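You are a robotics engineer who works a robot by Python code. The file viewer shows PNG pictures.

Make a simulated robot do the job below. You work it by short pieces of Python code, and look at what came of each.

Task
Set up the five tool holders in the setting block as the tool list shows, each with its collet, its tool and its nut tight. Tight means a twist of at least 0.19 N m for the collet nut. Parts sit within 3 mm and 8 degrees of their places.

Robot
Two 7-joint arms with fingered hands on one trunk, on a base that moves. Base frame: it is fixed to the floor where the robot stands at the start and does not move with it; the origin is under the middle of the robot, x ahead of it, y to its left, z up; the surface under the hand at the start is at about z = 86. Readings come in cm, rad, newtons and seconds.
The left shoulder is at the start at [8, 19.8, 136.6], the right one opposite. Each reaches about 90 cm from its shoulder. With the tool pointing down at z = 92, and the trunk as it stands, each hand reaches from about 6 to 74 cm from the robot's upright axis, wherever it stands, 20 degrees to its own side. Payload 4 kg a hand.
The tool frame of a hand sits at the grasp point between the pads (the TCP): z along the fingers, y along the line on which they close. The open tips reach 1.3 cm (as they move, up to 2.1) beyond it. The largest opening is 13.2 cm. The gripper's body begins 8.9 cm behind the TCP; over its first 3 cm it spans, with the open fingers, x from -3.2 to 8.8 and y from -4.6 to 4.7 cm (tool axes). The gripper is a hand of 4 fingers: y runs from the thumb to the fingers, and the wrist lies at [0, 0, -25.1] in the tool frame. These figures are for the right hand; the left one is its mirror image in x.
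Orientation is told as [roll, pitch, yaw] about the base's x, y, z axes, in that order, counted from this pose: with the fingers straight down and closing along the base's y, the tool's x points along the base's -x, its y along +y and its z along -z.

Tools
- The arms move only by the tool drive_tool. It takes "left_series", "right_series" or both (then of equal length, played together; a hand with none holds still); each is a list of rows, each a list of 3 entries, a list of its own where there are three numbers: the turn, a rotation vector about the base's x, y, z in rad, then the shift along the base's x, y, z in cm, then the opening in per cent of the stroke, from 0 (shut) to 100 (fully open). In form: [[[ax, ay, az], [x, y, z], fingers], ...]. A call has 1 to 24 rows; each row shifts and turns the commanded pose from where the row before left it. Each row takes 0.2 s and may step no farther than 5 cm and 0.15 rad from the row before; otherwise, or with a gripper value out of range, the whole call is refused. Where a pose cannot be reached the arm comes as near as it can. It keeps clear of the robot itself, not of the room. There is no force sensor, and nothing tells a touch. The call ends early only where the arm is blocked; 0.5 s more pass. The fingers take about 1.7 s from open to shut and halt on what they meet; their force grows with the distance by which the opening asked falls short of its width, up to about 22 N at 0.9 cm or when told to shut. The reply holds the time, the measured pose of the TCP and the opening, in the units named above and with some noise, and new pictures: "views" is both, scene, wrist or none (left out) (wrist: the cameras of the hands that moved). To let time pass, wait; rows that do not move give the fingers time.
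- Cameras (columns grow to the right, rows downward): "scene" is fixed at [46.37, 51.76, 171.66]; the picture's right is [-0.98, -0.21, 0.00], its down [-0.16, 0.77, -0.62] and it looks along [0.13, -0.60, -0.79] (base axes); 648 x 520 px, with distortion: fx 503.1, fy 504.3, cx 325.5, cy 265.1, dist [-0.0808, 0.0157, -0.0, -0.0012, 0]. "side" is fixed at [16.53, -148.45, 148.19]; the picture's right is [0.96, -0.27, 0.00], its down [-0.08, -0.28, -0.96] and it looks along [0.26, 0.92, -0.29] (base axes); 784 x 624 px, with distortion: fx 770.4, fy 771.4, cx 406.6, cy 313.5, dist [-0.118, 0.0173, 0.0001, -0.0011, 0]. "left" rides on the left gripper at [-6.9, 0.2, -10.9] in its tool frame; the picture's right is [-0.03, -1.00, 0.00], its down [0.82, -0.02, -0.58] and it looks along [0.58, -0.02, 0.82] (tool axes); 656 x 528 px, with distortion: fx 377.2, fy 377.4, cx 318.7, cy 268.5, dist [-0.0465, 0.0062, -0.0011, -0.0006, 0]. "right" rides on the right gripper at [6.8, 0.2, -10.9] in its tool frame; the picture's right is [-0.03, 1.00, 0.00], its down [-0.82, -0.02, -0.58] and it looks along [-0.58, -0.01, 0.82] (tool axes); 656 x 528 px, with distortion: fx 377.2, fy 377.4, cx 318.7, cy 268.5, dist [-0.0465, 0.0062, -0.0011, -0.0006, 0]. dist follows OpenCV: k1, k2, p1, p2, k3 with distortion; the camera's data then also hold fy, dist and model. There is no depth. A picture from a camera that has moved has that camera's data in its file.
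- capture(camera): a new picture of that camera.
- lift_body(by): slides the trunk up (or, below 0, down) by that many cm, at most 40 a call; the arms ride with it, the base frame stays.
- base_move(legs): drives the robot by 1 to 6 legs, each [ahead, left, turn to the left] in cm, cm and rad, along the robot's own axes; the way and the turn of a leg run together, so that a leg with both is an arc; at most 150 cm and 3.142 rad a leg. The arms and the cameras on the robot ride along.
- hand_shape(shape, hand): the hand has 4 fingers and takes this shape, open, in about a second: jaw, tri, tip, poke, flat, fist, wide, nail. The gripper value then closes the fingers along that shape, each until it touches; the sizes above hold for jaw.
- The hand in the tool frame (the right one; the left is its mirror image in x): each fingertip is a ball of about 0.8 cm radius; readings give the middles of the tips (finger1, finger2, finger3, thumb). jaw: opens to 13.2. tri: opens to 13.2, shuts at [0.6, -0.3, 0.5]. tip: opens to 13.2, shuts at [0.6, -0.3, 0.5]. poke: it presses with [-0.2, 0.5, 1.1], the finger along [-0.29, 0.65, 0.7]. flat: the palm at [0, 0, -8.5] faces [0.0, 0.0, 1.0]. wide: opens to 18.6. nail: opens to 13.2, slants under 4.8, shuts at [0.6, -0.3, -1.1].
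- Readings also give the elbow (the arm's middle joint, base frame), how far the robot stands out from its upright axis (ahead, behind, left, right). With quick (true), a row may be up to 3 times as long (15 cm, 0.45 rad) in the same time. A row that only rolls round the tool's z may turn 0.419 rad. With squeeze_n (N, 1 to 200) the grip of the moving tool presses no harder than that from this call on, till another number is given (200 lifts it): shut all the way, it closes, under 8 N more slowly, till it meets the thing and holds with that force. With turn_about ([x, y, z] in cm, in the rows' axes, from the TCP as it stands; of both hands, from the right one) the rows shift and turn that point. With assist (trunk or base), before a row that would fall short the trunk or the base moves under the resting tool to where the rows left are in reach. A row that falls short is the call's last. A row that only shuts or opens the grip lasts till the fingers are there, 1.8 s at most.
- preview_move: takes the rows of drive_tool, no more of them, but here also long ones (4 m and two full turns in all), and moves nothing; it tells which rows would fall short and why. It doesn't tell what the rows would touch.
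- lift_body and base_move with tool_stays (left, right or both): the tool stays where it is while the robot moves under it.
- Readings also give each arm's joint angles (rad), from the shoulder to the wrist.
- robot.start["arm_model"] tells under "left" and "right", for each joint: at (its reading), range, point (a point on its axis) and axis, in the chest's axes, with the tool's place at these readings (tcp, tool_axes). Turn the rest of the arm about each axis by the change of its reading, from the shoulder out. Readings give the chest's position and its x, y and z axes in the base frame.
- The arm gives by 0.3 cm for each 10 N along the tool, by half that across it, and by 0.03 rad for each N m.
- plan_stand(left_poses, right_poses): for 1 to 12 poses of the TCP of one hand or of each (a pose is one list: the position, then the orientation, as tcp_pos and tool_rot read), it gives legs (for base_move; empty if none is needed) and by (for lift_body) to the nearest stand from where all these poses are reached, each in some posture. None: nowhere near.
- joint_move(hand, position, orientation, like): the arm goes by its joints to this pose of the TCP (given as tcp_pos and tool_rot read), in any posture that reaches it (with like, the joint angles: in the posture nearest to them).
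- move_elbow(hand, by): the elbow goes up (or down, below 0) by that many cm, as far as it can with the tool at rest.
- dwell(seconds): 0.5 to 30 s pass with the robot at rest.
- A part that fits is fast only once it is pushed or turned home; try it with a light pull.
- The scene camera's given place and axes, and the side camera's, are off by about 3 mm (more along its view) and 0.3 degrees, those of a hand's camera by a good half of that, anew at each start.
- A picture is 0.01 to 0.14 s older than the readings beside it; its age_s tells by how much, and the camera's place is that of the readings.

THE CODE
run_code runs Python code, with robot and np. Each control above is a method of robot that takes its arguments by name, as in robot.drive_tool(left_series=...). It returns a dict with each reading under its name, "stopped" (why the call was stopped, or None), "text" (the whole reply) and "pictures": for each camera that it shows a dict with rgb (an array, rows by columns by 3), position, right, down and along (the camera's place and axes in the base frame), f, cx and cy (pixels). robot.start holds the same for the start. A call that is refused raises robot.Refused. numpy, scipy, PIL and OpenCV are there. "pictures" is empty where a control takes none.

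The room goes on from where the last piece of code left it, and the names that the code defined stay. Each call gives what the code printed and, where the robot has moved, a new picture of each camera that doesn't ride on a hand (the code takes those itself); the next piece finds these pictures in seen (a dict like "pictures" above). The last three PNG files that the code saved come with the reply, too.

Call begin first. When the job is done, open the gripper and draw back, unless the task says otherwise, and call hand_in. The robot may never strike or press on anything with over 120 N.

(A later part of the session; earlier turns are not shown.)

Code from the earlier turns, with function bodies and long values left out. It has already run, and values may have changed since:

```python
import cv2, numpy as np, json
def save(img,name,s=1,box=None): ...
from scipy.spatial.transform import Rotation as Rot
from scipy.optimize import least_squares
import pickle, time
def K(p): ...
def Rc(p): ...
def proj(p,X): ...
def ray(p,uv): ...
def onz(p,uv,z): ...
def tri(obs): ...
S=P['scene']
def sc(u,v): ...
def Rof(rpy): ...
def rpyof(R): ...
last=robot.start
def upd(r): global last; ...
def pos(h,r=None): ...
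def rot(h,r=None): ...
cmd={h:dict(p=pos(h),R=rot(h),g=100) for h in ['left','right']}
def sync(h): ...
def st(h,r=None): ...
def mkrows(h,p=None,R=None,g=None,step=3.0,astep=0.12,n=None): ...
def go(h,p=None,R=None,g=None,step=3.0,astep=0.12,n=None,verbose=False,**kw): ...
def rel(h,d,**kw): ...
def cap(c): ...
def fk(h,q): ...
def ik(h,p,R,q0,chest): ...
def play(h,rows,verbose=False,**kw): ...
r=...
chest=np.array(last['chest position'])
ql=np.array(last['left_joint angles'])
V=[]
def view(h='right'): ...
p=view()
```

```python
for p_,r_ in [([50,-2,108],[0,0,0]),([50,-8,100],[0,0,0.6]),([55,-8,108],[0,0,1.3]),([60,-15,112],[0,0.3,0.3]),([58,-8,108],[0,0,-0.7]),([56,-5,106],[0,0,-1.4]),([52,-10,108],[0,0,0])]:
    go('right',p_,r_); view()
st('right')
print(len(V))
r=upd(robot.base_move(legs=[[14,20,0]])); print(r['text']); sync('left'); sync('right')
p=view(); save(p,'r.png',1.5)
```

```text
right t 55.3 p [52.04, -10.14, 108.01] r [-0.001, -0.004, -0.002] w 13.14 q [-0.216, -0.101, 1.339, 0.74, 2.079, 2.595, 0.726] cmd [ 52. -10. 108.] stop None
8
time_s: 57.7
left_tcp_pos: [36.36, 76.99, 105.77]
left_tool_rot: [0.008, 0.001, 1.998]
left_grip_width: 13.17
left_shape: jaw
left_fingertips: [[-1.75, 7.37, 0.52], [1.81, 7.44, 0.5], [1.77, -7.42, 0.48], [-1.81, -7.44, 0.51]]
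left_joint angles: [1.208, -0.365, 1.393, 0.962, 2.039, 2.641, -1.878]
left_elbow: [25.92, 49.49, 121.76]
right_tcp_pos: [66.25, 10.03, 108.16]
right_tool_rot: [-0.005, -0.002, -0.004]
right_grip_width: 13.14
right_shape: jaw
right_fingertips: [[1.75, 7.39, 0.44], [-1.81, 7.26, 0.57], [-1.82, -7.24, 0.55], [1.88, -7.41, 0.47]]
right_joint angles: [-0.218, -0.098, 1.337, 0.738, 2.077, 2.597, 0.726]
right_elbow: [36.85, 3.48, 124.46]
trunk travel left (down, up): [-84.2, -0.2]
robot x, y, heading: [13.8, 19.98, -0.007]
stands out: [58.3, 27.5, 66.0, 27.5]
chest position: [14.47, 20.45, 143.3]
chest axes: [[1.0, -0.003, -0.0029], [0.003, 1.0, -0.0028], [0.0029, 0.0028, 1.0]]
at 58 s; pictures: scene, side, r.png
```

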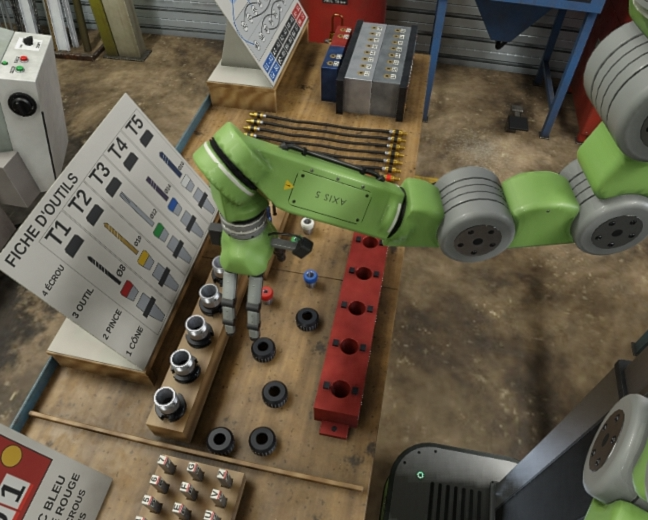

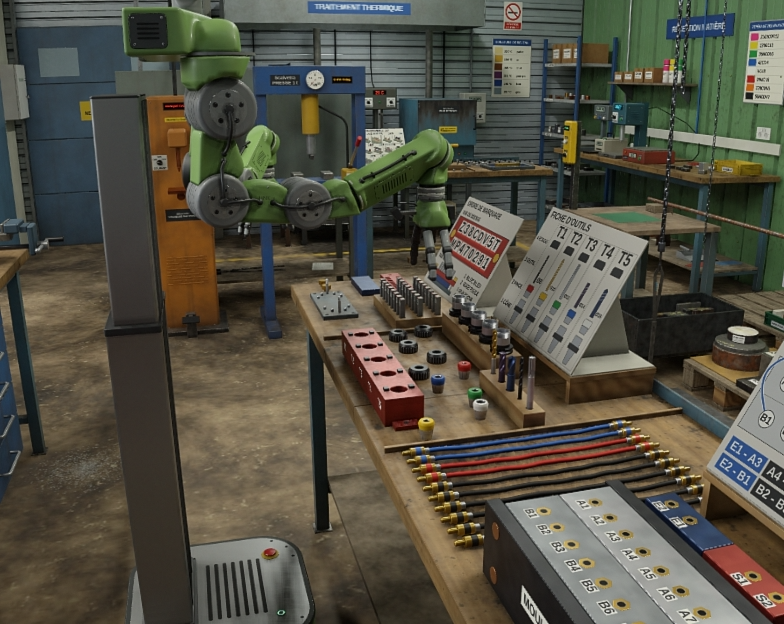

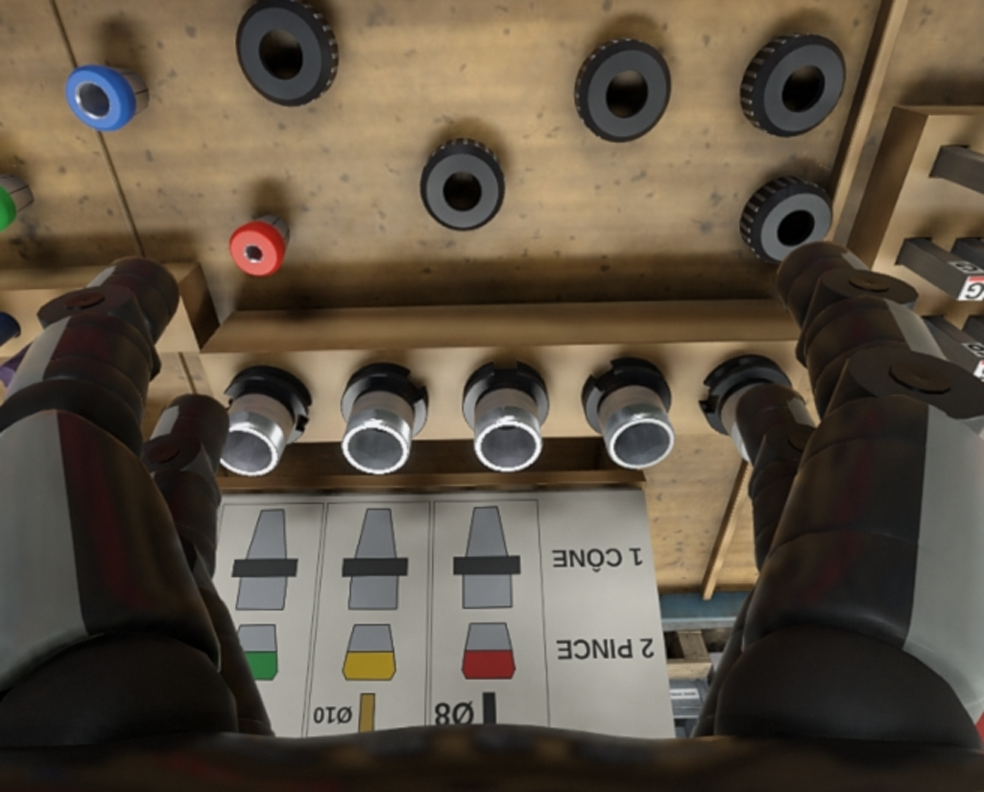

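```python
for p_,r_ in [([73,22,106],[0,0,0]),([75,14,103],[0,0,0]),([75,1,103],[0,0,0]),([76,6,106],[0,0,1.2]),([76,16,106],[0,0,-1.2]),([66,22,104],[0,0,-0.5]),([60,20,102],[0,0,0.5]),([49,12,104],[0,0,0]),([49,0,104],[0,0,0]),([50,-13,104],[0,0,0]),([64,-18,107],[0,0,0]),([70,-12,108],[0,0,-1.0]),([68,-22,108],[0,0,0.8])]:
    go('right',p_,r_); view()
st('right')
print(len(V))
save(V[10],'a.png',1.5);save(V[12],'b.png',1.5);save(V[19],'c.png',1.5)
pickle.dump(V,open('V.pkl','wb'))
```

```text
STOPPED/SHORT None
time_s: 82.4
left_tcp_pos: [36.21, 76.77, 105.85]
left_tool_rot: [0.005, -0.001, 1.998]
left_grip_width: 13.17
left_shape: jaw
left_fingertips: [[-1.75, 7.37, 0.52], [1.81, 7.44, 0.5], [1.77, -7.42, 0.48], [-1.81, -7.44, 0.51]]
left_joint angles: [1.206, -0.365, 1.403, 0.951, 2.032, 2.649, -1.883]
left_elbow: [25.88, 49.35, 121.93]
right_tcp_pos: [49.09, -2.66, 103.9]
right_tool_rot: [0.005, -0.001, 0.003]
right_grip_width: 13.14
right_shape: jaw
right_fingertips: [[1.75, 7.39, 0.44], [-1.78, 7.36, 0.5], [-1.82, -7.24, 0.55], [1.88, -7.41, 0.47]]
right_joint angles: [0.11, -0.969, 1.485, 1.452, 2.1, 2.581, 0.412]
right_elbow: [19.75, 0.45, 121.04]
right hand out of reach, approached as far as the arm can: row 2 (row 2: the arm would meet the robot's body; short by 2.7 cm and 0.0 rad)
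right joints allow a turn about the tool's z of: [2.793, -0.175]
trunk travel left (down, up): [-84.2, -0.2]
robot x, y, heading: [13.79, 19.97, -0.007]
stands out: [40.9, 27.5, 65.8, 30.9]
chest position: [14.02, 20.14, 143.09]
chest axes: [[1.0, -0.0031, -0.0009], [0.0031, 1.0, -0.0005], [0.0009, 0.0005, 1.0]]
Traceback (most recent call last):
  File "code9", line 3, in <module>
    go('right',p_,r_); view()
    ~~^^^^^^^^^^^^^^^
  File "code3", line 38, in go
    return play(h,rows,verbose,**kw)
  File "code5", line 12, in play
    raise RuntimeError('move cut short')
RuntimeError: move cut short
at 82 s; pictures: scene, side
```

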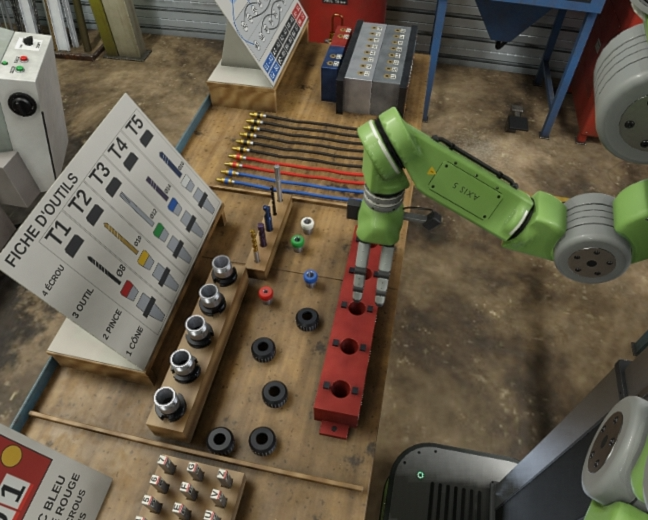

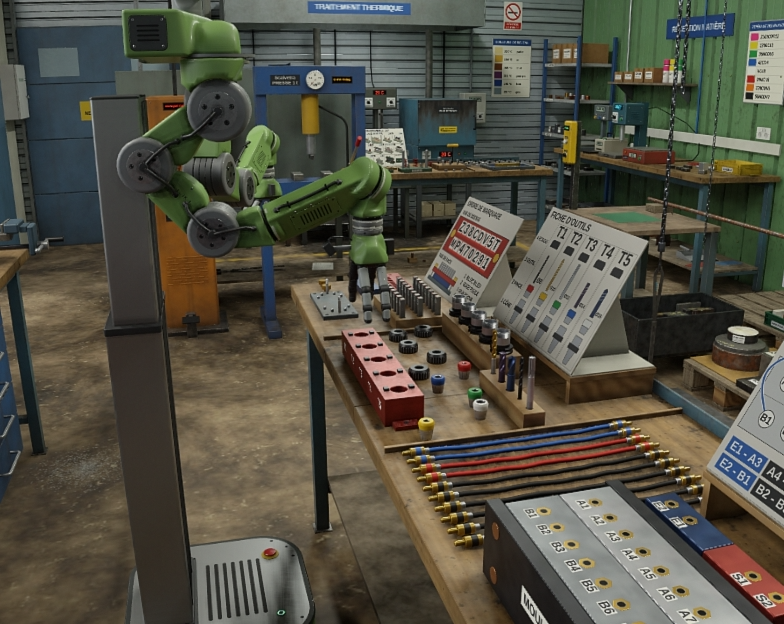

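```python
for p_,r_ in [([58,-4,107],[0,0,0]),([64,-18,107],[0,0,0]),([70,-12,108],[0,0,-1.0]),([68,-22,108],[0,0,0.8])]:
    go('right',p_,r_); view()
st('right')
print(len(V))
save(V[10],'a.png',1.5);save(V[12],'b.png',1.5);save(V[19],'c.png',1.5)
pickle.dump(V,open('V.pkl','wb'))
```

```text
right t 94.0 p [67.92, -22.05, 108.11] r [0.002, -0.005, 0.796] w 13.14 q [0.452, 0.204, 1.271, 0.36, 2.297, 2.316, -0.531] cmd [ 68. -22. 108.] stop None
22
at 94 s; pictures: scene, side, a.png, b.png, c.png
```

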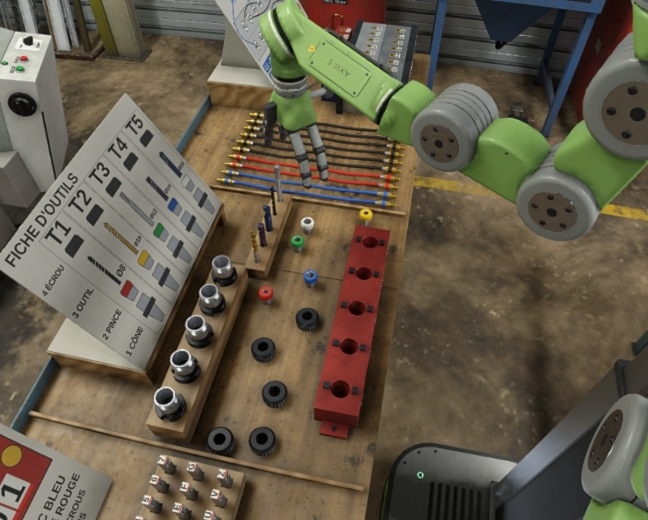

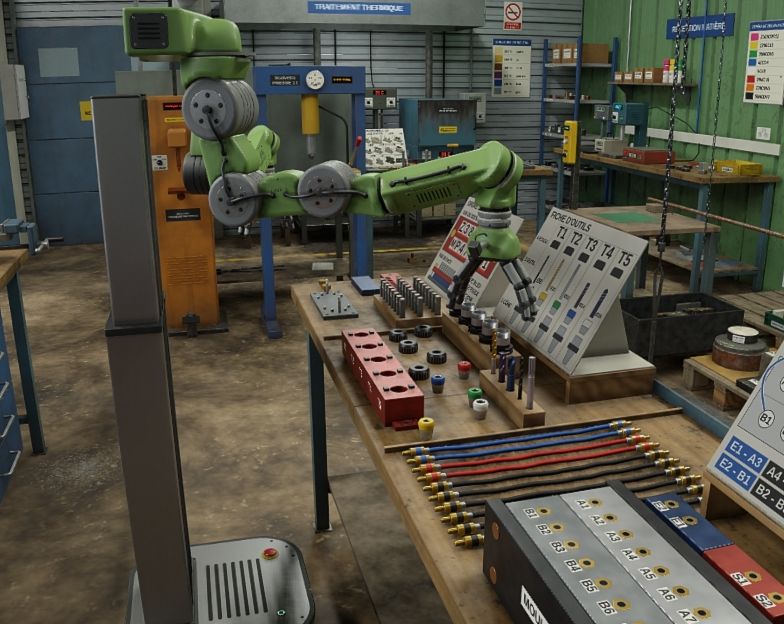

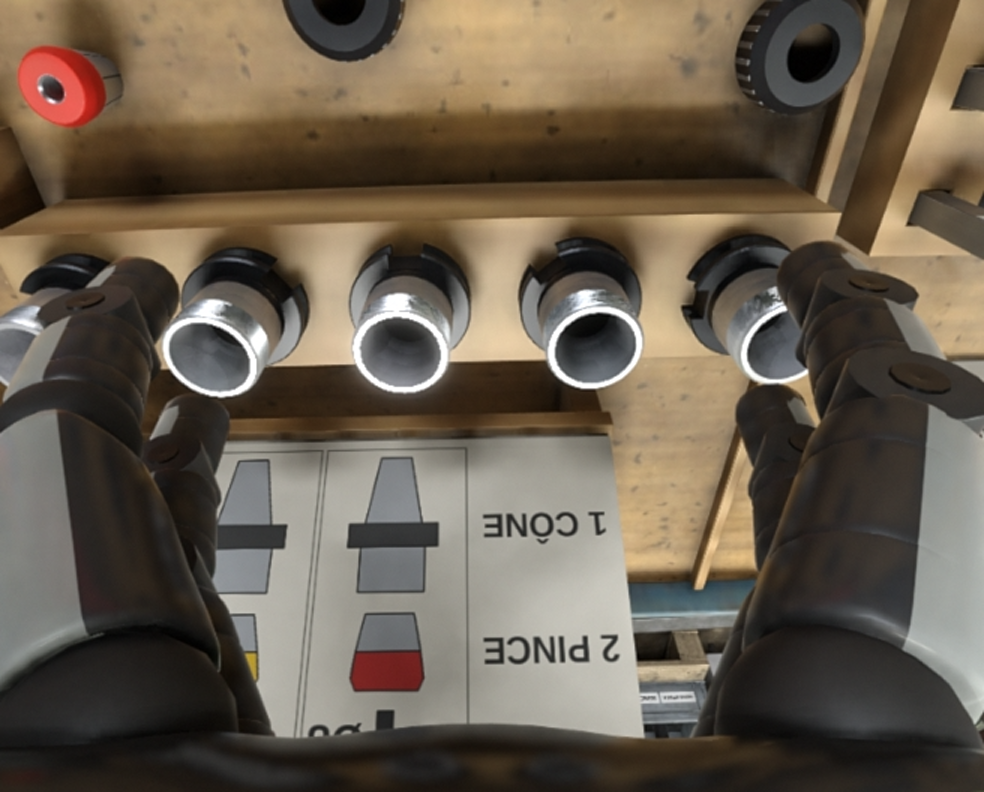

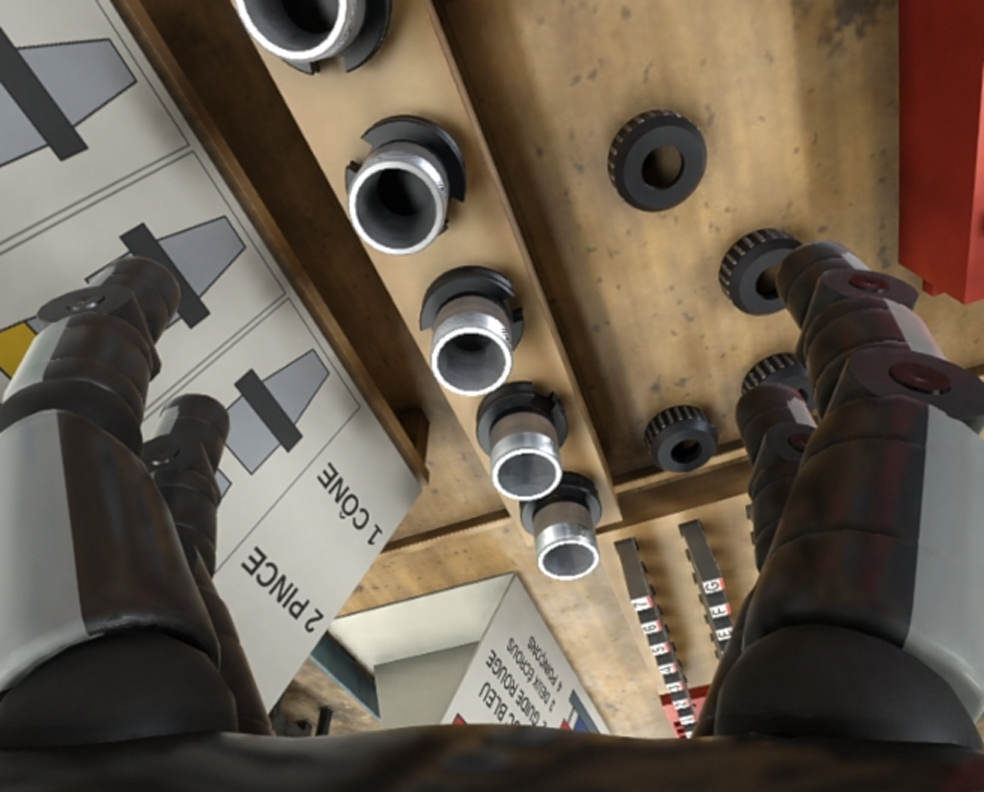

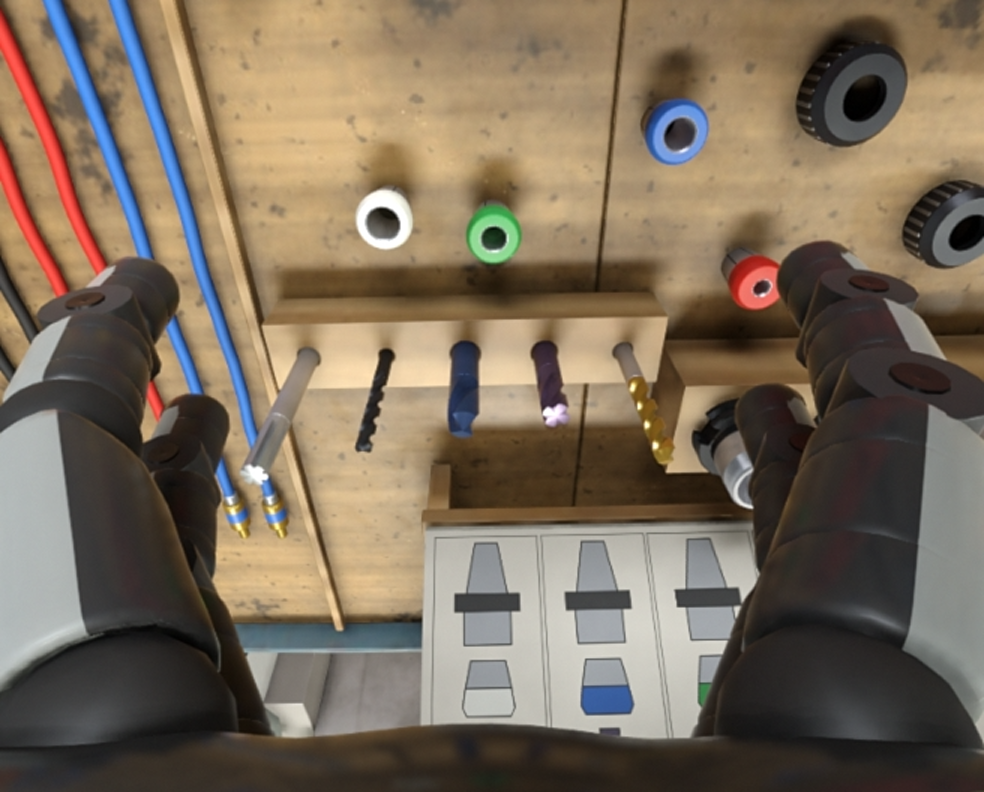

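```python
t0=time.time()
# finger mask (open jaw)
mask=np.full((528,656),255,np.uint8)
polyL=np.array([(0,300),(45,275),(120,240),(190,260),(185,375),(240,400),(235,560),(290,715),(700,715),(715,560),(720,385),(770,360),(765,240),(850,225),(940,280),(984,340),(984,792),(0,792)])/1.5
cv2.fillPoly(mask,[polyL.astype(np.int32)],0)
def ortho(p,x0,x1,y0,y1,z,res=0.05,m=None):
    xs=np.arange(x1,x0,-res); ys=np.arange(y1,y0,-res)
    Xg,Yg=np.meshgrid(xs,ys,indexing='ij')
    X=np.stack([Xg.ravel(),Yg.ravel(),np.full(Xg.size,z)],1)
    uv=proj(p,X); Xc=(X-p['position'])@Rc(p).T
    bad=(Xc[:,2]<1)|(np.hypot(Xc[:,0],Xc[:,1])>1.3*Xc[:,2])
    uv[bad]=-10
    uv=uv.reshape(Xg.shape+(2,)).astype(np.float32)
    im=cv2.remap(p['rgb'],uv[...,0],uv[...,1],cv2.INTER_CUBIC)
    if m is None: return im
    return im,cv2.remap(m,uv[...,0],uv[...,1],cv2.INTER_NEAREST)
X0,X1,Y0,Y1,RES=44,90,-40,34,0.08
O=[]
for p in V:
    im,m=ortho(p,X0,X1,Y0,Y1,86,RES,mask)
    g=cv2.cvtColor(im,cv2.COLOR_RGB2GRAY).astype(np.float32)
    gl=np.log(g+10); hp=cv2.GaussianBlur(gl,(0,0),0.8)-cv2.GaussianBlur(gl,(0,0),4)
    hsv=cv2.cvtColor(im,cv2.COLOR_RGB2HSV)
    O.append((hp,cv2.erode(m,np.ones((9,9),np.uint8)),im))
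save(np.hstack([O[0][2],O[8][2],O[19][2]]),'a.png')
print(time.time()-t0)
```

```text
3.641590118408203
at 94 s; pictures: none, as the robot has not moved
```

```python
t0=time.time()
W=10; SR=9
tracks=[]
used=np.zeros(O[0][0].shape,np.uint8)
def ij2xy(i,j): return X1-i*RES, Y1-j*RES
for a in range(len(V)):
    hp,m,im=O[a]
    hsv=cv2.cvtColor(cv2.GaussianBlur(im,(0,0),1),cv2.COLOR_RGB2HSV)
    wood=((hsv[...,0]>10)&(hsv[...,0]<25)&(hsv[...,1]>50)&(hsv[...,2]>50)).astype(np.uint8)
    mm=cv2.erode(((m>0)&(wood>0)).astype(np.uint8),np.ones((2*W+3,2*W+3),np.uint8))
    mm[used>0]=0
    c=cv2.goodFeaturesToTrack(hp,60,0.02,14,mask=mm,blockSize=7)
    if c is None: continue
    for (j,i) in c.reshape(-1,2).astype(int):
        if min(i,j)<W+SR+1 or i>=hp.shape[0]-W-SR-1 or j>=hp.shape[1]-W-SR-1: continue
        T=hp[i-W:i+W+1,j-W:j+W+1]
        obs=[(a,proj(V[a],[*ij2xy(i,j),86])[0])]
        for b in range(len(V)):
            if b==a or not O[b][1][i-W:i+W+1,j-W:j+W+1].all(): continue
            s=cv2.matchTemplate(O[b][0][i-W-SR:i+W+SR+1,j-W-SR:j+W+SR+1],T,cv2.TM_CCOEFF_NORMED)
            k,l=np.unravel_index(s.argmax(),s.shape)
            if s[k,l]<0.8 or min(k,l)==0 or max(k,l)==2*SR: continue
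            dk=0.5*(s[k-1,l]-s[k+1,l])/(s[k-1,l]-2*s[k,l]+s[k+1,l]); dl=0.5*(s[k,l-1]-s[k,l+1])/(s[k,l-1]-2*s[k,l]+s[k,l+1])
            obs.append((b,proj(V[b],[*ij2xy(i+k-SR+dk,j+l-SR+dl),86])[0]))
        if len(obs)>=4:
            tracks.append((np.array([*ij2xy(i,j),86.]),obs)); cv2.circle(used,(int(j),int(i)),10,1,-1)
print(len(tracks),np.bincount([b for t in tracks for b,_ in t[1]],minlength=len(V)),time.time()-t0)
# nominal mount from the given data
Ms=[(p['R'].T@(p['position']-p['tcp']),Rot.from_matrix(p['R'].T@Rc(p).T).as_rotvec()) for p in V]
print(np.mean([m[0] for m in Ms],0),np.std([m[0] for m in Ms],0),np.mean([m[1] for m in Ms],0),np.std([m[1] for m in Ms],0))
```

```text
242 [119 118  98 130 136 131 100 101 100  49  43  53  58  82  70  62  77 103 125 120  92  98] 9.673359870910645
[  6.8     0.162 -10.892] [0.068 0.078 0.083] [-0.477 -0.49   1.541] [0.001 0.001 0.001]
at 94 s; pictures: none, as the robot has not moved
```

```python
from scipy.sparse import lil_matrix
t0=time.time()
m0=np.r_[np.mean([m[0] for m in Ms],0),np.mean([m[1] for m in Ms],0)]
nv=len(V); nt=len(tracks)
oi=np.array([b for t in tracks for b,_ in t[1]]); ot=np.array([k for k,t in enumerate(tracks) for _ in t[1]])
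ouv=np.array([uv for t in tracks for _,uv in t[1]])
on=cv2.undistortPointsIter(ouv.reshape(-1,1,2),K(V[0]),V[0]['dist'],None,None,(3,50,1e-9)).reshape(-1,2)
TP=np.array([p['tcp'] for p in V]); TR=np.array([p['R'] for p in V])
def unpack(x): return x[:6],x[6],x[7:7+6*nv].reshape(nv,6),x[7+6*nv:].reshape(nt,2)
def cams(x):
    m,z,d,X=unpack(x)
    R=Rot.from_rotvec(d[:,3:]*0.01).as_matrix()@TR; t=TP+d[:,:3]
    Rm=Rot.from_rotvec(m[3:]*0.01).as_matrix()@Rot.from_rotvec(m0[3:]).as_matrix()
    return R@Rm, t+R@(m0[:3]+m[:3])
def res(x):
    m,z,d,X=unpack(x); Rw,c=cams(x)
    X3=np.c_[X,np.full(nt,z)]
    Xc=np.einsum('nji,nj->ni',Rw[oi],X3[ot]-c[oi])
    e=(Xc[:,:2]/Xc[:,2:]-on)*377/0.3
    return np.r_[e.ravel(),(d/np.array([.05,.05,.05,.12,.12,.12])).ravel(),m/np.array([.2,.2,.2,.3,.3,.3])]
x0=np.r_[np.zeros(6),86,np.zeros(6*nv),np.array([t[0][:2] for t in tracks]).ravel()]
s=least_squares(res,x0,loss='soft_l1',f_scale=2,max_nfev=25,method='trf')
m,z,d,X=unpack(s.x)
e=res(s.x)[:2*len(oi)]*0.3
print('mount',m,'z',z,'med err',np.median(abs(e)),time.time()-t0); print(d)
C=np.linalg.inv(s.jac.T@s.jac); print(np.sqrt(np.diag(C))[:7])
```

```text
mount [-0.019  0.008 -0.057 -0.019  0.112 -0.343] z 85.98086708334071 med err 0.10769781564669872 10.632231712341309
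[[-0.028 -0.022 -0.016  0.134  0.06  -0.042]
 [-0.061 -0.021  0.149 -0.011  0.03  -0.1  ]
 [ 0.053  0.07  -0.022  0.186 -0.104  0.079]
 [-0.005 -0.077  0.084 -0.011 -0.133  0.236]
 [ 0.008  0.016 -0.014 -0.236  0.067  0.005]
 [ 0.012 -0.008 -0.058  0.063 -0.123 -0.013]
 [ 0.024 -0.034 -0.068  0.014  0.204 -0.109]
 [ 0.035  0.09   0.004 -0.05   0.029  0.239]
 [-0.008  0.024 -0.02  -0.123  0.036 -0.003]
 [ 0.059  0.067  0.088 -0.038 -0.088 -0.07 ]
 [-0.113 -0.048 -0.048 -0.177  0.124 -0.11 ]
 [ 0.006  0.004 -0.013  0.045 -0.138  0.037]
 [ 0.033 -0.017  0.076  0.127 -0.082  0.121]
 [-0.025 -0.012  0.008  0.062 -0.057 -0.076]
 [ 0.007  0.045  0.022 -0.025 -0.02   0.202]
 [ 0.052 -0.009 -0.005 -0.003  0.03  -0.009]
 [ 0.011 -0.045 -0.004  0.021 -0.011  0.033]
 [ 0.005  0.016  0.113  0.102 -0.093 -0.039]
 [-0.045  0.009 -0.096  0.051  0.12  -0.092]
 [-0.112 -0.018 -0.075  0.137  0.057 -0.044]
 [-0.    -0.043  0.039  0.032 -0.048  0.064]
 [ 0.028  0.037 -0.055 -0.031  0.072 -0.058]]
[0.024 0.023 0.138 0.039 0.038 0.082 0.141]
at 94 s; pictures: none, as the robot has not moved
```

```python
MT=m0[:3]+m[:3]; MR=Rot.from_rotvec(m[3:]*0.01).as_matrix()@Rot.from_rotvec(m0[3:]).as_matrix()
MT0=m0[:3].copy(); MR0=Rot.from_rotvec(m0[3:]).as_matrix()
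Rw,cw=cams(s.x)
def setpose(p,tcp,R):
    p['tcp']=tcp; p['R']=R; p['position']=tcp+R@MT; M=R@MR
    p['right'],p['down'],p['along']=M[:,0],M[:,1],M[:,2]
for k,p in enumerate(V):
    setpose(p,TP[k]+d[k,:3],Rot.from_rotvec(d[k,3:]*0.01).as_matrix()@TR[k])
MAPX=np.c_[X,np.full(nt,z)]
def view(h='right',n=2,keep=True):
    ps=[];Rs=[]
    for i in range(n):
        upd(robot.dwell(seconds=0.5)); ps.append(pos(h)); Rs.append(rot(h))
        p=cap(h)
        if h=='right':
            R=Rc(p).T@MR0.T; ps.append(p['position']-R@MT0); Rs.append(R)
    p=dict(p); p['hand']=h; p['g']=last[h+'_grip_width']; p['tips']=np.array(last[h+'_fingertips'])
    tcp=np.mean(ps,0); R=Rot.from_matrix(Rs).mean().as_matrix()
    if h=='right': setpose(p,tcp,R)
    else: p['tcp']=tcp; p['R']=R
    if keep: V.append(p)
    return p
from scipy.ndimage import map_coordinates, gaussian_filter1d
def circ(c,r,n=72,R=None):
    a=np.linspace(0,2*np.pi,n,endpoint=False); u=np.c_[np.cos(a),np.sin(a),np.zeros(n)]
    if R is not None: u=u@R.T
    return np.array(c)+r*u
def edges(p,c,r,w=0.3,sign=0,ch=None,thr=6,msk=None,n=72):
    # radial edge search round a level circle; sign +1: brighter outside
    img=p['rgb'].astype(np.float32)
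    g=img.mean(2) if ch is None else ch(img)
    rs=np.linspace(r-w,r+w,41); out=[]
    UV=np.stack([proj(p,circ(c,rr,n)) for rr in rs],1)
    if ((np.array(c)-p['position'])@p['along'])<2: return np.zeros((0,2))
    for uv in UV:
        if uv.min()<2 or uv[:,0].max()>g.shape[1]-3 or uv[:,1].max()>g.shape[0]-3: continue
        if msk is not None and not msk[uv[:,1].astype(int),uv[:,0].astype(int)].all(): continue
        ds=np.linalg.norm(uv[-1]-uv[0])/40
        pr=map_coordinates(g,[uv[:,1],uv[:,0]],order=1)
        dv=gaussian_filter1d(pr,max(0.7/ds,0.8),order=1,mode='nearest')/ds
        dv=abs(dv) if sign==0 else dv*sign
        k=dv.argmax()
        if k in(0,40) or dv[k]<thr: continue
        den=dv[k-1]-2*dv[k]+dv[k+1]; f=0.5*(dv[k-1]-dv[k+1])/den if den<0 else 0
        out.append(uv[k]+f*(uv[k+1]-uv[k-1])/2)
    return np.array(out).reshape(-1,2)
def fitcirc(views,c,r,ws=(0.4,0.25,0.15),fixz=False,fixr=False,usemask=True,minpts=25,maxd=36,**kw):
    c=np.array(c,float)
    for w in ws:
        E=[]
        for p in views:
            if np.linalg.norm(p['position']-c)>maxd: continue
            e=edges(p,c,r,w,msk=mask if usemask else None,**kw)
            if len(e)>=minpts: E.append((p['position'],ray(p,e)))
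        if not E: return None
        o=np.vstack([np.tile(a,(len(b),1)) for a,b in E]); dd=np.vstack([b for a,b in E])
        c0=c.copy(); r0=r
        def f(x):
            zz=c0[2] if fixz else x[2]; rr=r0 if fixr else x[3]
            Q=o+dd*((zz-o[:,2])/dd[:,2])[:,None]
            return np.hypot(Q[:,0]-x[0],Q[:,1]-x[1])-rr
        so=least_squares(f,np.r_[c,r],loss='cauchy',f_scale=0.04)
        c=so.x[:3].copy(); r=so.x[3]
    return dict(c=c,r=round(r,3),nv=len(E),med=round(np.median(abs(so.fun)),3))
red=lambda im: im[...,0]
SOCK=[]
for y in [15.8,7.45,-0.9,-9.3,-17.65]:
    f=fitcirc(V,[51.35,y,91.3],1.6,sign=1,ch=red); print('sock',f); SOCK.append(f['c'])
for k in (10,11):
    pass
print(tri([(V[10],(401/1.5,350/1.5)),(V[12],(471/1.5,360/1.5)),(V[8],(508/1.5,446/1.5))]))
print(tri([(V[10],(596/1.5,345/1.5)),(V[12],(526/1.5,471/1.5)),(V[8],(640/1.5,440/1.5))]))
```

```text
sock {'c': array([51.306, 15.813, 91.57 ]), 'r': np.float64(1.656), 'nv': 3, 'med': np.float64(0.011)}
sock {'c': array([51.319,  7.418, 91.538]), 'r': np.float64(1.643), 'nv': 6, 'med': np.float64(0.018)}
sock {'c': array([51.336, -0.976, 91.545]), 'r': np.float64(1.645), 'nv': 9, 'med': np.float64(0.017)}
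sock {'c': array([51.343, -9.371, 91.537]), 'r': np.float64(1.632), 'nv': 11, 'med': np.float64(0.021)}
sock {'c': array([ 51.349, -17.756,  91.533]), 'r': np.float64(1.631), 'nv': 10, 'med': np.float64(0.017)}
(array([78.286, 11.073, 96.075]), [[-0.3, 0.6], [-0.1, 0.8], [-0.3, -0.9]])
(array([78.288, 18.105, 95.905]), [[-0.7, -0.5], [-0.2, 0.2], [0.4, 0.0]])
at 94 s; pictures: none, as the robot has not moved
```

```python
HOLD=[]
for y in [25.1,18.1,11.1,4.1,-2.9]:
    f=fitcirc(V,[78.29,y,96.0],1.6,ws=(0.2,0.15,0.12),sign=-1,maxd=30); 
    f2=fitcirc(V,f['c'],1.35,ws=(0.15,0.12),sign=1,maxd=30)
    print('hold',f,f2); HOLD.append((f['c']+f2['c'])/2)
COL={}
chs={'red':lambda im: im[...,0]-im[...,1],'blue':lambda im: im[...,2]-im[...,0],'green':lambda im: im[...,1]-im[...,0],'white':lambda im: im[...,2],'yellow':lambda im: im[...,1]-im[...,2]}
for n,uv,ri in [('red',(797,634),0.4),('yellow',(1098,400),0.5),('green',(893,480),0.6),('blue',(932,585),0.7),('white',(922,426),0.8)]:
    c=onz(S,sc(*uv),89.3)+[0,-0.3,0]
    f=fitcirc(V,c,ri,ws=(0.4,0.3,0.2,0.15),sign=1,ch=chs[n],maxd=32); print(n,c,f); COL[n]=f['c']
NUT=[]
for uv in [(660,1074),(786,1074),(823,933),(789,798),(922,708)]:
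    c=onz(S,sc(*uv),88)+[0,-0.2,0]
    f=fitcirc(V,c,0.95,ws=(0.4,0.3,0.2,0.15),sign=1,maxd=32); print('nut',c,f); NUT.append(f['c'])
def overlay(p,items,box=None,s=2):
    im=p['rgb']
    if box is None: box=(0,0,im.shape[1],im.shape[0])
    im=cv2.resize(np.ascontiguousarray(im[box[1]:box[3],box[0]:box[2]]),None,fx=s,fy=s,interpolation=cv2.INTER_CUBIC)
    for pts,col in items:
        for uv in proj(p,pts):
            q=(uv-box[:2]+0.5)*s-0.5
            if abs(q).max()<1e4: cv2.circle(im,(int(round(q[0]*16)),int(round(q[1]*16))),16,col,-1,cv2.LINE_AA,4)
    return im
it=[(circ(c,1.6,24),(255,0,255)) for c in HOLD]+[(circ(c,1.2,24),(255,0,255)) for c in COL.values()]+[(circ(c,2.0,24),(0,255,255)) for c in NUT]
save(overlay(V[8],it),'a.png'); save(overlay(V[19],it),'b.png')
```

```text
hold {'c': array([78.275, 25.04 , 96.217]), 'r': np.float64(1.687), 'nv': 3, 'med': np.float64(0.01)} {'c': array([78.296, 25.051, 96.193]), 'r': np.float64(1.445), 'nv': 2, 'med': np.float64(0.008)}
hold {'c': array([78.299, 18.049, 96.201]), 'r': np.float64(1.692), 'nv': 6, 'med': np.float64(0.017)} {'c': array([78.283, 18.052, 96.201]), 'r': np.float64(1.445), 'nv': 6, 'med': np.float64(0.011)}
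hold {'c': array([78.308, 11.056, 96.205]), 'r': np.float64(1.695), 'nv': 7, 'med': np.float64(0.012)} {'c': array([78.297, 11.053, 96.197]), 'r': np.float64(1.447), 'nv': 7, 'med': np.float64(0.009)}
hold {'c': array([78.325,  4.039, 96.194]), 'r': np.float64(1.69), 'nv': 4, 'med': np.float64(0.018)} {'c': array([78.316,  4.045, 96.179]), 'r': np.float64(1.455), 'nv': 4, 'med': np.float64(0.008)}
hold {'c': array([78.32 , -2.962, 96.244]), 'r': np.float64(1.69), 'nv': 3, 'med': np.float64(0.011)} {'c': array([78.303, -2.955, 96.247]), 'r': np.float64(1.446), 'nv': 3, 'med': np.float64(0.011)}
red [69.96  -2.571 89.3  ] {'c': array([69.996, -2.597, 89.353]), 'r': np.float64(0.521), 'nv': 3, 'med': np.float64(0.007)}
yellow [ 53.712 -27.932  89.3  ] None
Traceback (most recent call last):
  File "code15", line 11, in <module>
    f=fitcirc(V,c,ri,ws=(0.4,0.3,0.2,0.15),sign=1,ch=chs[n],maxd=32); print(n,c,f); COL[n]=f['c']
                                                                                           ~^^^^^
TypeError: 'NoneType' object is not subscriptable
at 94 s; pictures: none, as the robot has not moved
```

```python
for n,c,ri in [('red',[70,-2.6,89.35],0.5),('yellow',onz(V[0],(249/1.5,238/1.5),89.35),0.6),('green',onz(V[19],(494/1.5,238/1.5),89.35),0.7),('blue',onz(V[19],(679/1.5,134/1.5),89.35),0.8),('white',onz(V[19],(384/1.5,224/1.5),89.35),0.9)]:
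    f=fitcirc(V,c,ri,ws=(0.25,0.2,0.15),sign=1,ch=chs[n],maxd=40); print(n,c,f); COL[n]=f['c']
NUT=[]
for uv in [(660,1074),(786,1074),(823,933),(789,798),(922,708)]:
    c=onz(S,sc(*uv),88)+[0,-0.2,0]
    f=fitcirc(V,c,0.95,ws=(0.4,0.3,0.2,0.15),sign=1,maxd=36); print('nut',c,f); NUT.append(f['c'])
def overlay(p,items,box=None,s=2):
    im=p['rgb']
    if box is None: box=(0,0,im.shape[1],im.shape[0])
    im=cv2.resize(np.ascontiguousarray(im[box[1]:box[3],box[0]:box[2]]),None,fx=s,fy=s,interpolation=cv2.INTER_CUBIC)
    for pts,col in items:
        for uv in proj(p,pts):
            q=(uv-box[:2]+0.5)*s-0.5
            if abs(q).max()<1e4: cv2.circle(im,(int(round(q[0]*16)),int(round(q[1]*16))),16,col,-1,cv2.LINE_AA,4)
    return im
it=[(circ(c,1.68,24),(255,0,255)) for c in HOLD]+[(circ(c,1.2,24),(255,0,255)) for c in COL.values()]+[(circ(c,2.0,24),(0,255,255)) for c in NUT]
save(overlay(V[8],it),'a.png'); save(overlay(V[19],it),'b.png')
```

```text
red [70, -2.6, 89.35] {'c': array([69.984, -2.578, 89.397]), 'r': np.float64(0.511), 'nv': 15, 'med': np.float64(0.009)}
yellow [ 53.782 -28.243  89.35 ] {'c': array([ 53.719, -28.144,  89.395]), 'r': np.float64(0.616), 'nv': 3, 'med': np.float64(0.005)}
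green [ 67.02  -17.203  89.35 ] {'c': array([ 67.031, -17.253,  89.391]), 'r': np.float64(0.727), 'nv': 10, 'med': np.float64(0.007)}
blue [62.163 -8.485 89.35 ] {'c': array([62.162, -8.479, 89.404]), 'r': np.float64(0.812), 'nv': 14, 'med': np.float64(0.009)}
white [ 66.166 -22.787  89.35 ] {'c': array([ 66.116, -22.864,  89.344]), 'r': np.float64(0.854), 'nv': 8, 'med': np.float64(0.015)}
nut [69.594 27.236 88.   ] {'c': array([69.68 , 27.357, 88.146]), 'r': np.float64(1.025), 'nv': 4, 'med': np.float64(0.007)}
nut [62.684 25.721 88.   ] {'c': array([62.743, 25.78 , 88.165]), 'r': np.float64(1.027), 'nv': 3, 'med': np.float64(0.006)}
nut [62.887 17.121 88.   ] {'c': array([62.909, 17.113, 88.18 ]), 'r': np.float64(1.025), 'nv': 6, 'med': np.float64(0.008)}
nut [67.365  8.844 88.   ] {'c': array([67.37 ,  8.904, 88.192]), 'r': np.float64(1.026), 'nv': 7, 'med': np.float64(0.007)}
nut [60.716  0.655 88.   ] {'c': array([60.771,  0.601, 88.175]), 'r': np.float64(1.018), 'nv': 10, 'med': np.float64(0.008)}
at 94 s; pictures: a.png, b.png
```

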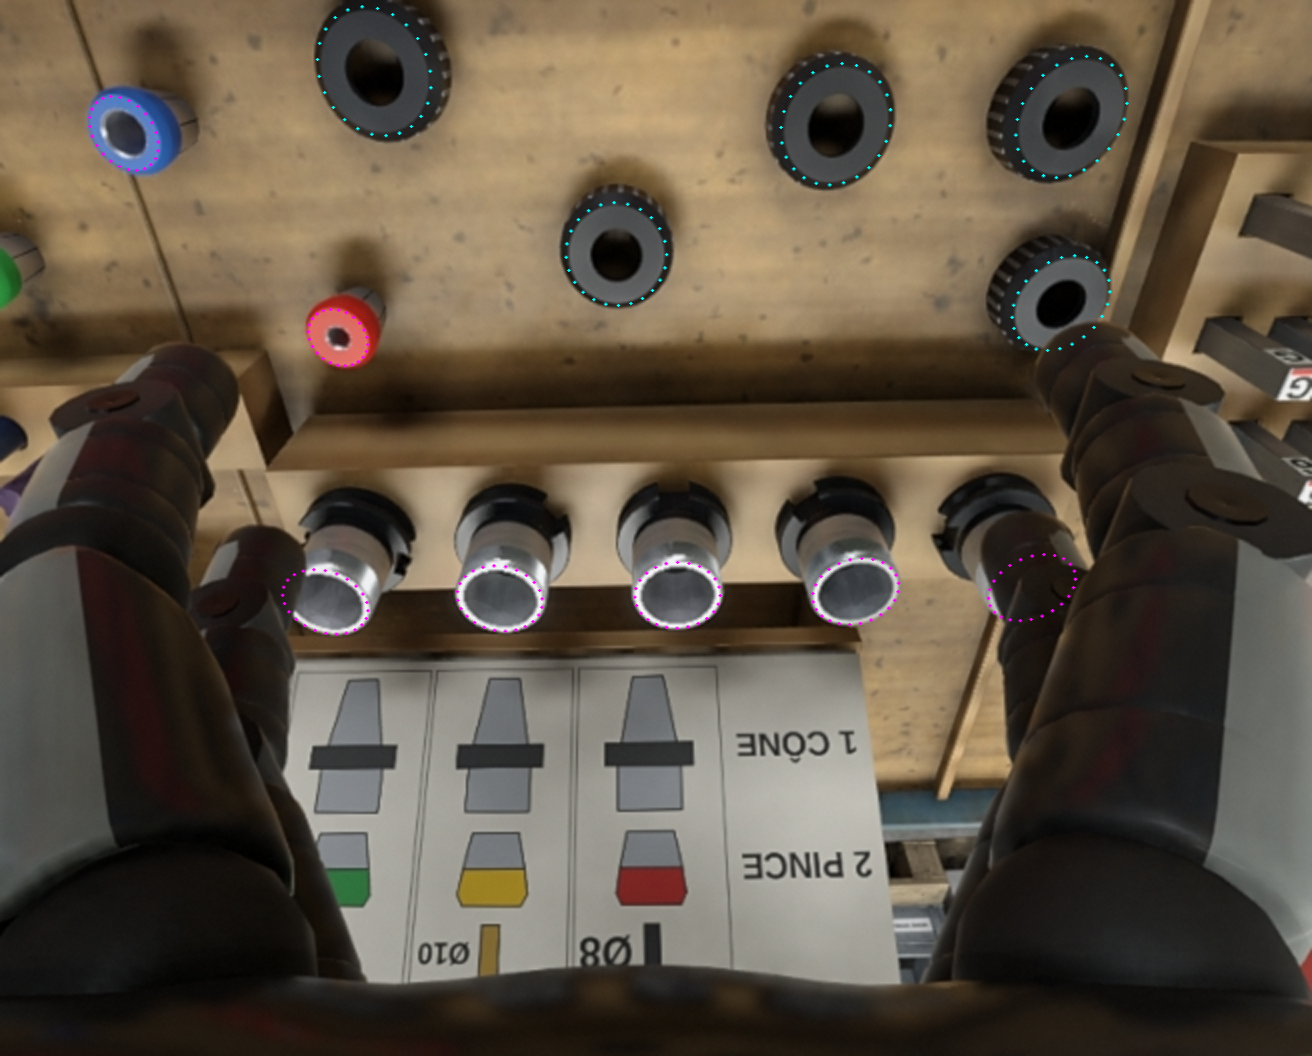

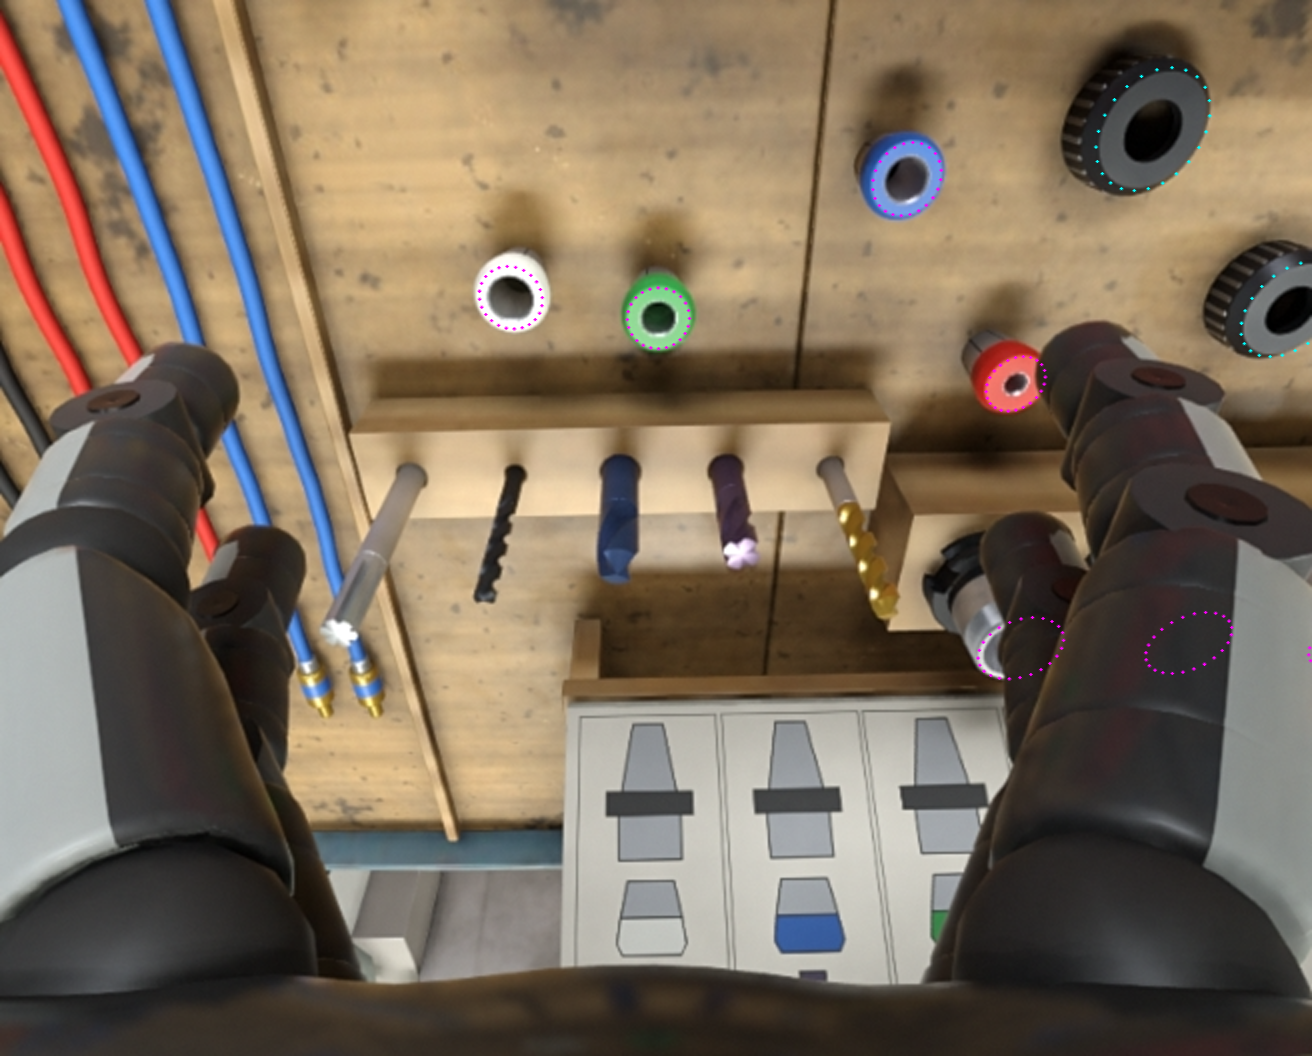

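```python
def crop(p,c,half=3.5,size=420,items=()):
    # virtual pinhole view aimed at c with z up
    c=np.array(c,float); a=c-p['position']; D=np.linalg.norm(a); a/=D
    r=np.cross(a,[0,0,1.]); 
    if np.linalg.norm(r)<0.05: r=np.array([0,-1.,0]); r-=a*(a@r)
    r/=np.linalg.norm(r); dn=np.cross(a,r)
    g=np.linspace(-half,half,size); U,W_=np.meshgrid(g,g)
    X=c+U.reshape(-1,1)*r+W_.reshape(-1,1)*dn
    uv=proj(p,X).reshape(size,size,2).astype(np.float32)
    im=cv2.remap(p['rgb'],uv[...,0],uv[...,1],cv2.INTER_CUBIC)
    for pts,col in items:
        d_=np.atleast_2d(pts)-p['position']; t=D/(d_@a)
        for q in np.c_[(d_@r)*t,(d_@dn)*t]:
            q=(q+half)/(2*half)*(size-1)
            if abs(q).max()<1e4: cv2.circle(im,(int(q[0]*16),int(q[1]*16)),16,col,-1,cv2.LINE_AA,4)
    return im
def gam(im,g=0.6): return (255*(im/255.)**g).astype(np.uint8)
c=HOLD[2]
it=[(circ([c[0],c[1],z],2.3,48),col) for z,col in [(93,(255,0,255)),(92,(0,255,255))]]
ims=[gam(crop(V[k],[c[0],c[1],93.5],4,items=it)) for k in (8,10,11,12,13,18)]
save(np.vstack([np.hstack(ims[:3]),np.hstack(ims[3:])]),'a.png')
ims=[gam(ortho(V[k],51.33-4.5,51.33+4.5,y-4.5,y+4.5,91.54,0.022)) for k,y in [(16,15.8),(16,7.4),(17,-1),(17,-9.37),(0,-9.37),(0,-17.76)]]
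ims=[i[:409,:409] for i in ims]
save(np.vstack([np.hstack(ims[:3]),np.hstack(ims[3:])]),'b.png')
```

```text
at 94 s; pictures: a.png, b.png
```

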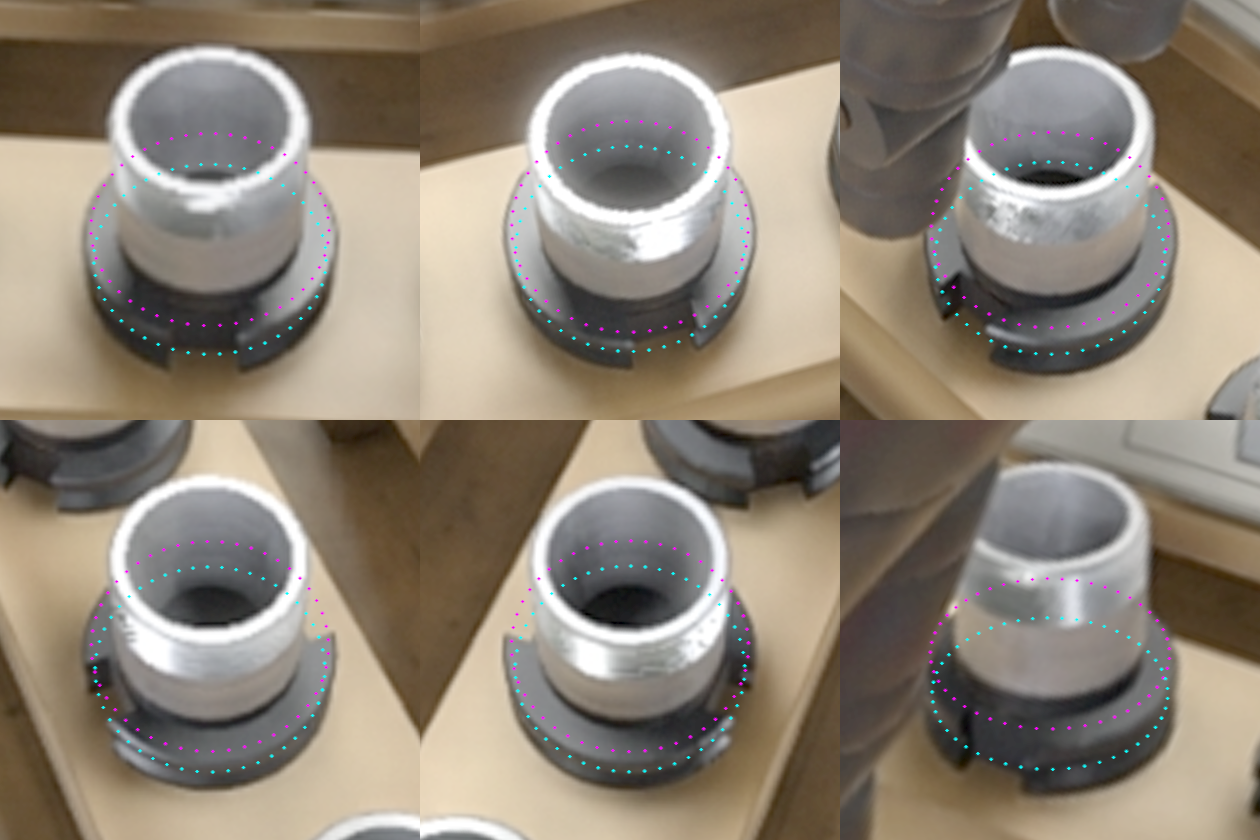

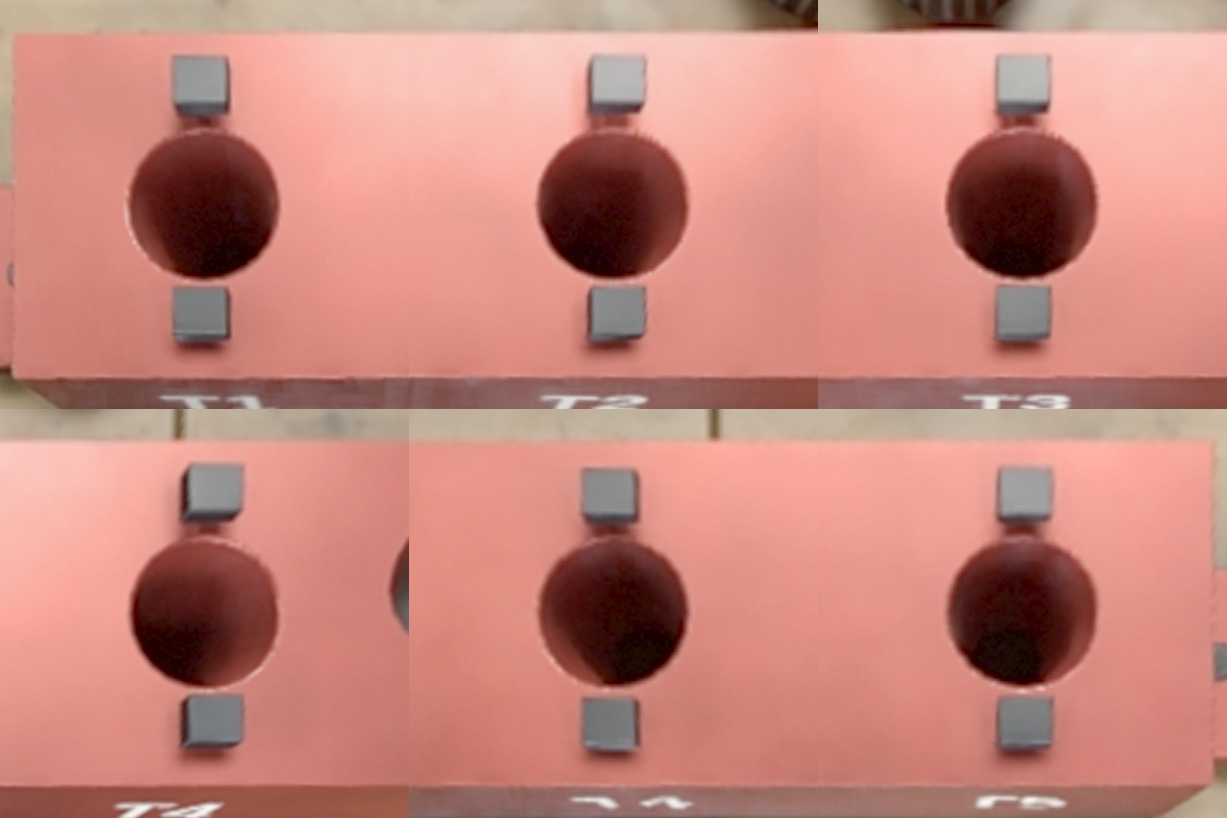

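```python
def unwrap(p,c,r,z0,z1,ppd=3,ppc=60,a0=0):
    a=np.radians(a0+np.arange(0,360,1/ppd)); zs=np.arange(z1,z0,-1/ppc)
    A,Z=np.meshgrid(a,zs)
    X=np.stack([c[0]+r*np.cos(A),c[1]+r*np.sin(A),Z],-1)
    uv=proj(p,X.reshape(-1,3)).reshape(A.shape+(2,)).astype(np.float32)
    im=cv2.remap(p['rgb'],uv[...,0],uv[...,1],cv2.INTER_CUBIC)
    v=p['position'][:2]-np.array(c[:2]); vis=(np.cos(a)*v[0]+np.sin(a)*v[1])>r*0.8
    im[:,~vis]=im[:,~vis]//3
    return im
def ruler(ppd=3,a0=0):
    im=np.full((22,360*ppd,3),255,np.uint8)
    for a in range(0,360,10):
        cv2.line(im,(a*ppd,14),(a*ppd,22),(0,0,0),1)
        if a%20==0: cv2.putText(im,str(a+a0),(a*ppd-10,11),0,0.38,(0,0,0),1,cv2.LINE_AA)
    return im
rows=[]
for hi,ks in [(0,(8,9,10,13,14)),(1,(8,9,10,13,14)),(2,(8,10,11,12,13)),(3,(8,10,11,12,13)),(4,(8,11,18,19,21))]:
    blk=[]
    for k in ks: blk+=[ruler(),gam(unwrap(V[k],HOLD[hi],2.45,91.2,93.0,ppc=50))]
    rows.append(np.vstack(blk))
save(np.vstack(rows[:2]),'a.png');save(np.vstack(rows[2:4]),'b.png');save(rows[4],'c.png')
```

```text
at 94 s; pictures: a.png, b.png, c.png
```

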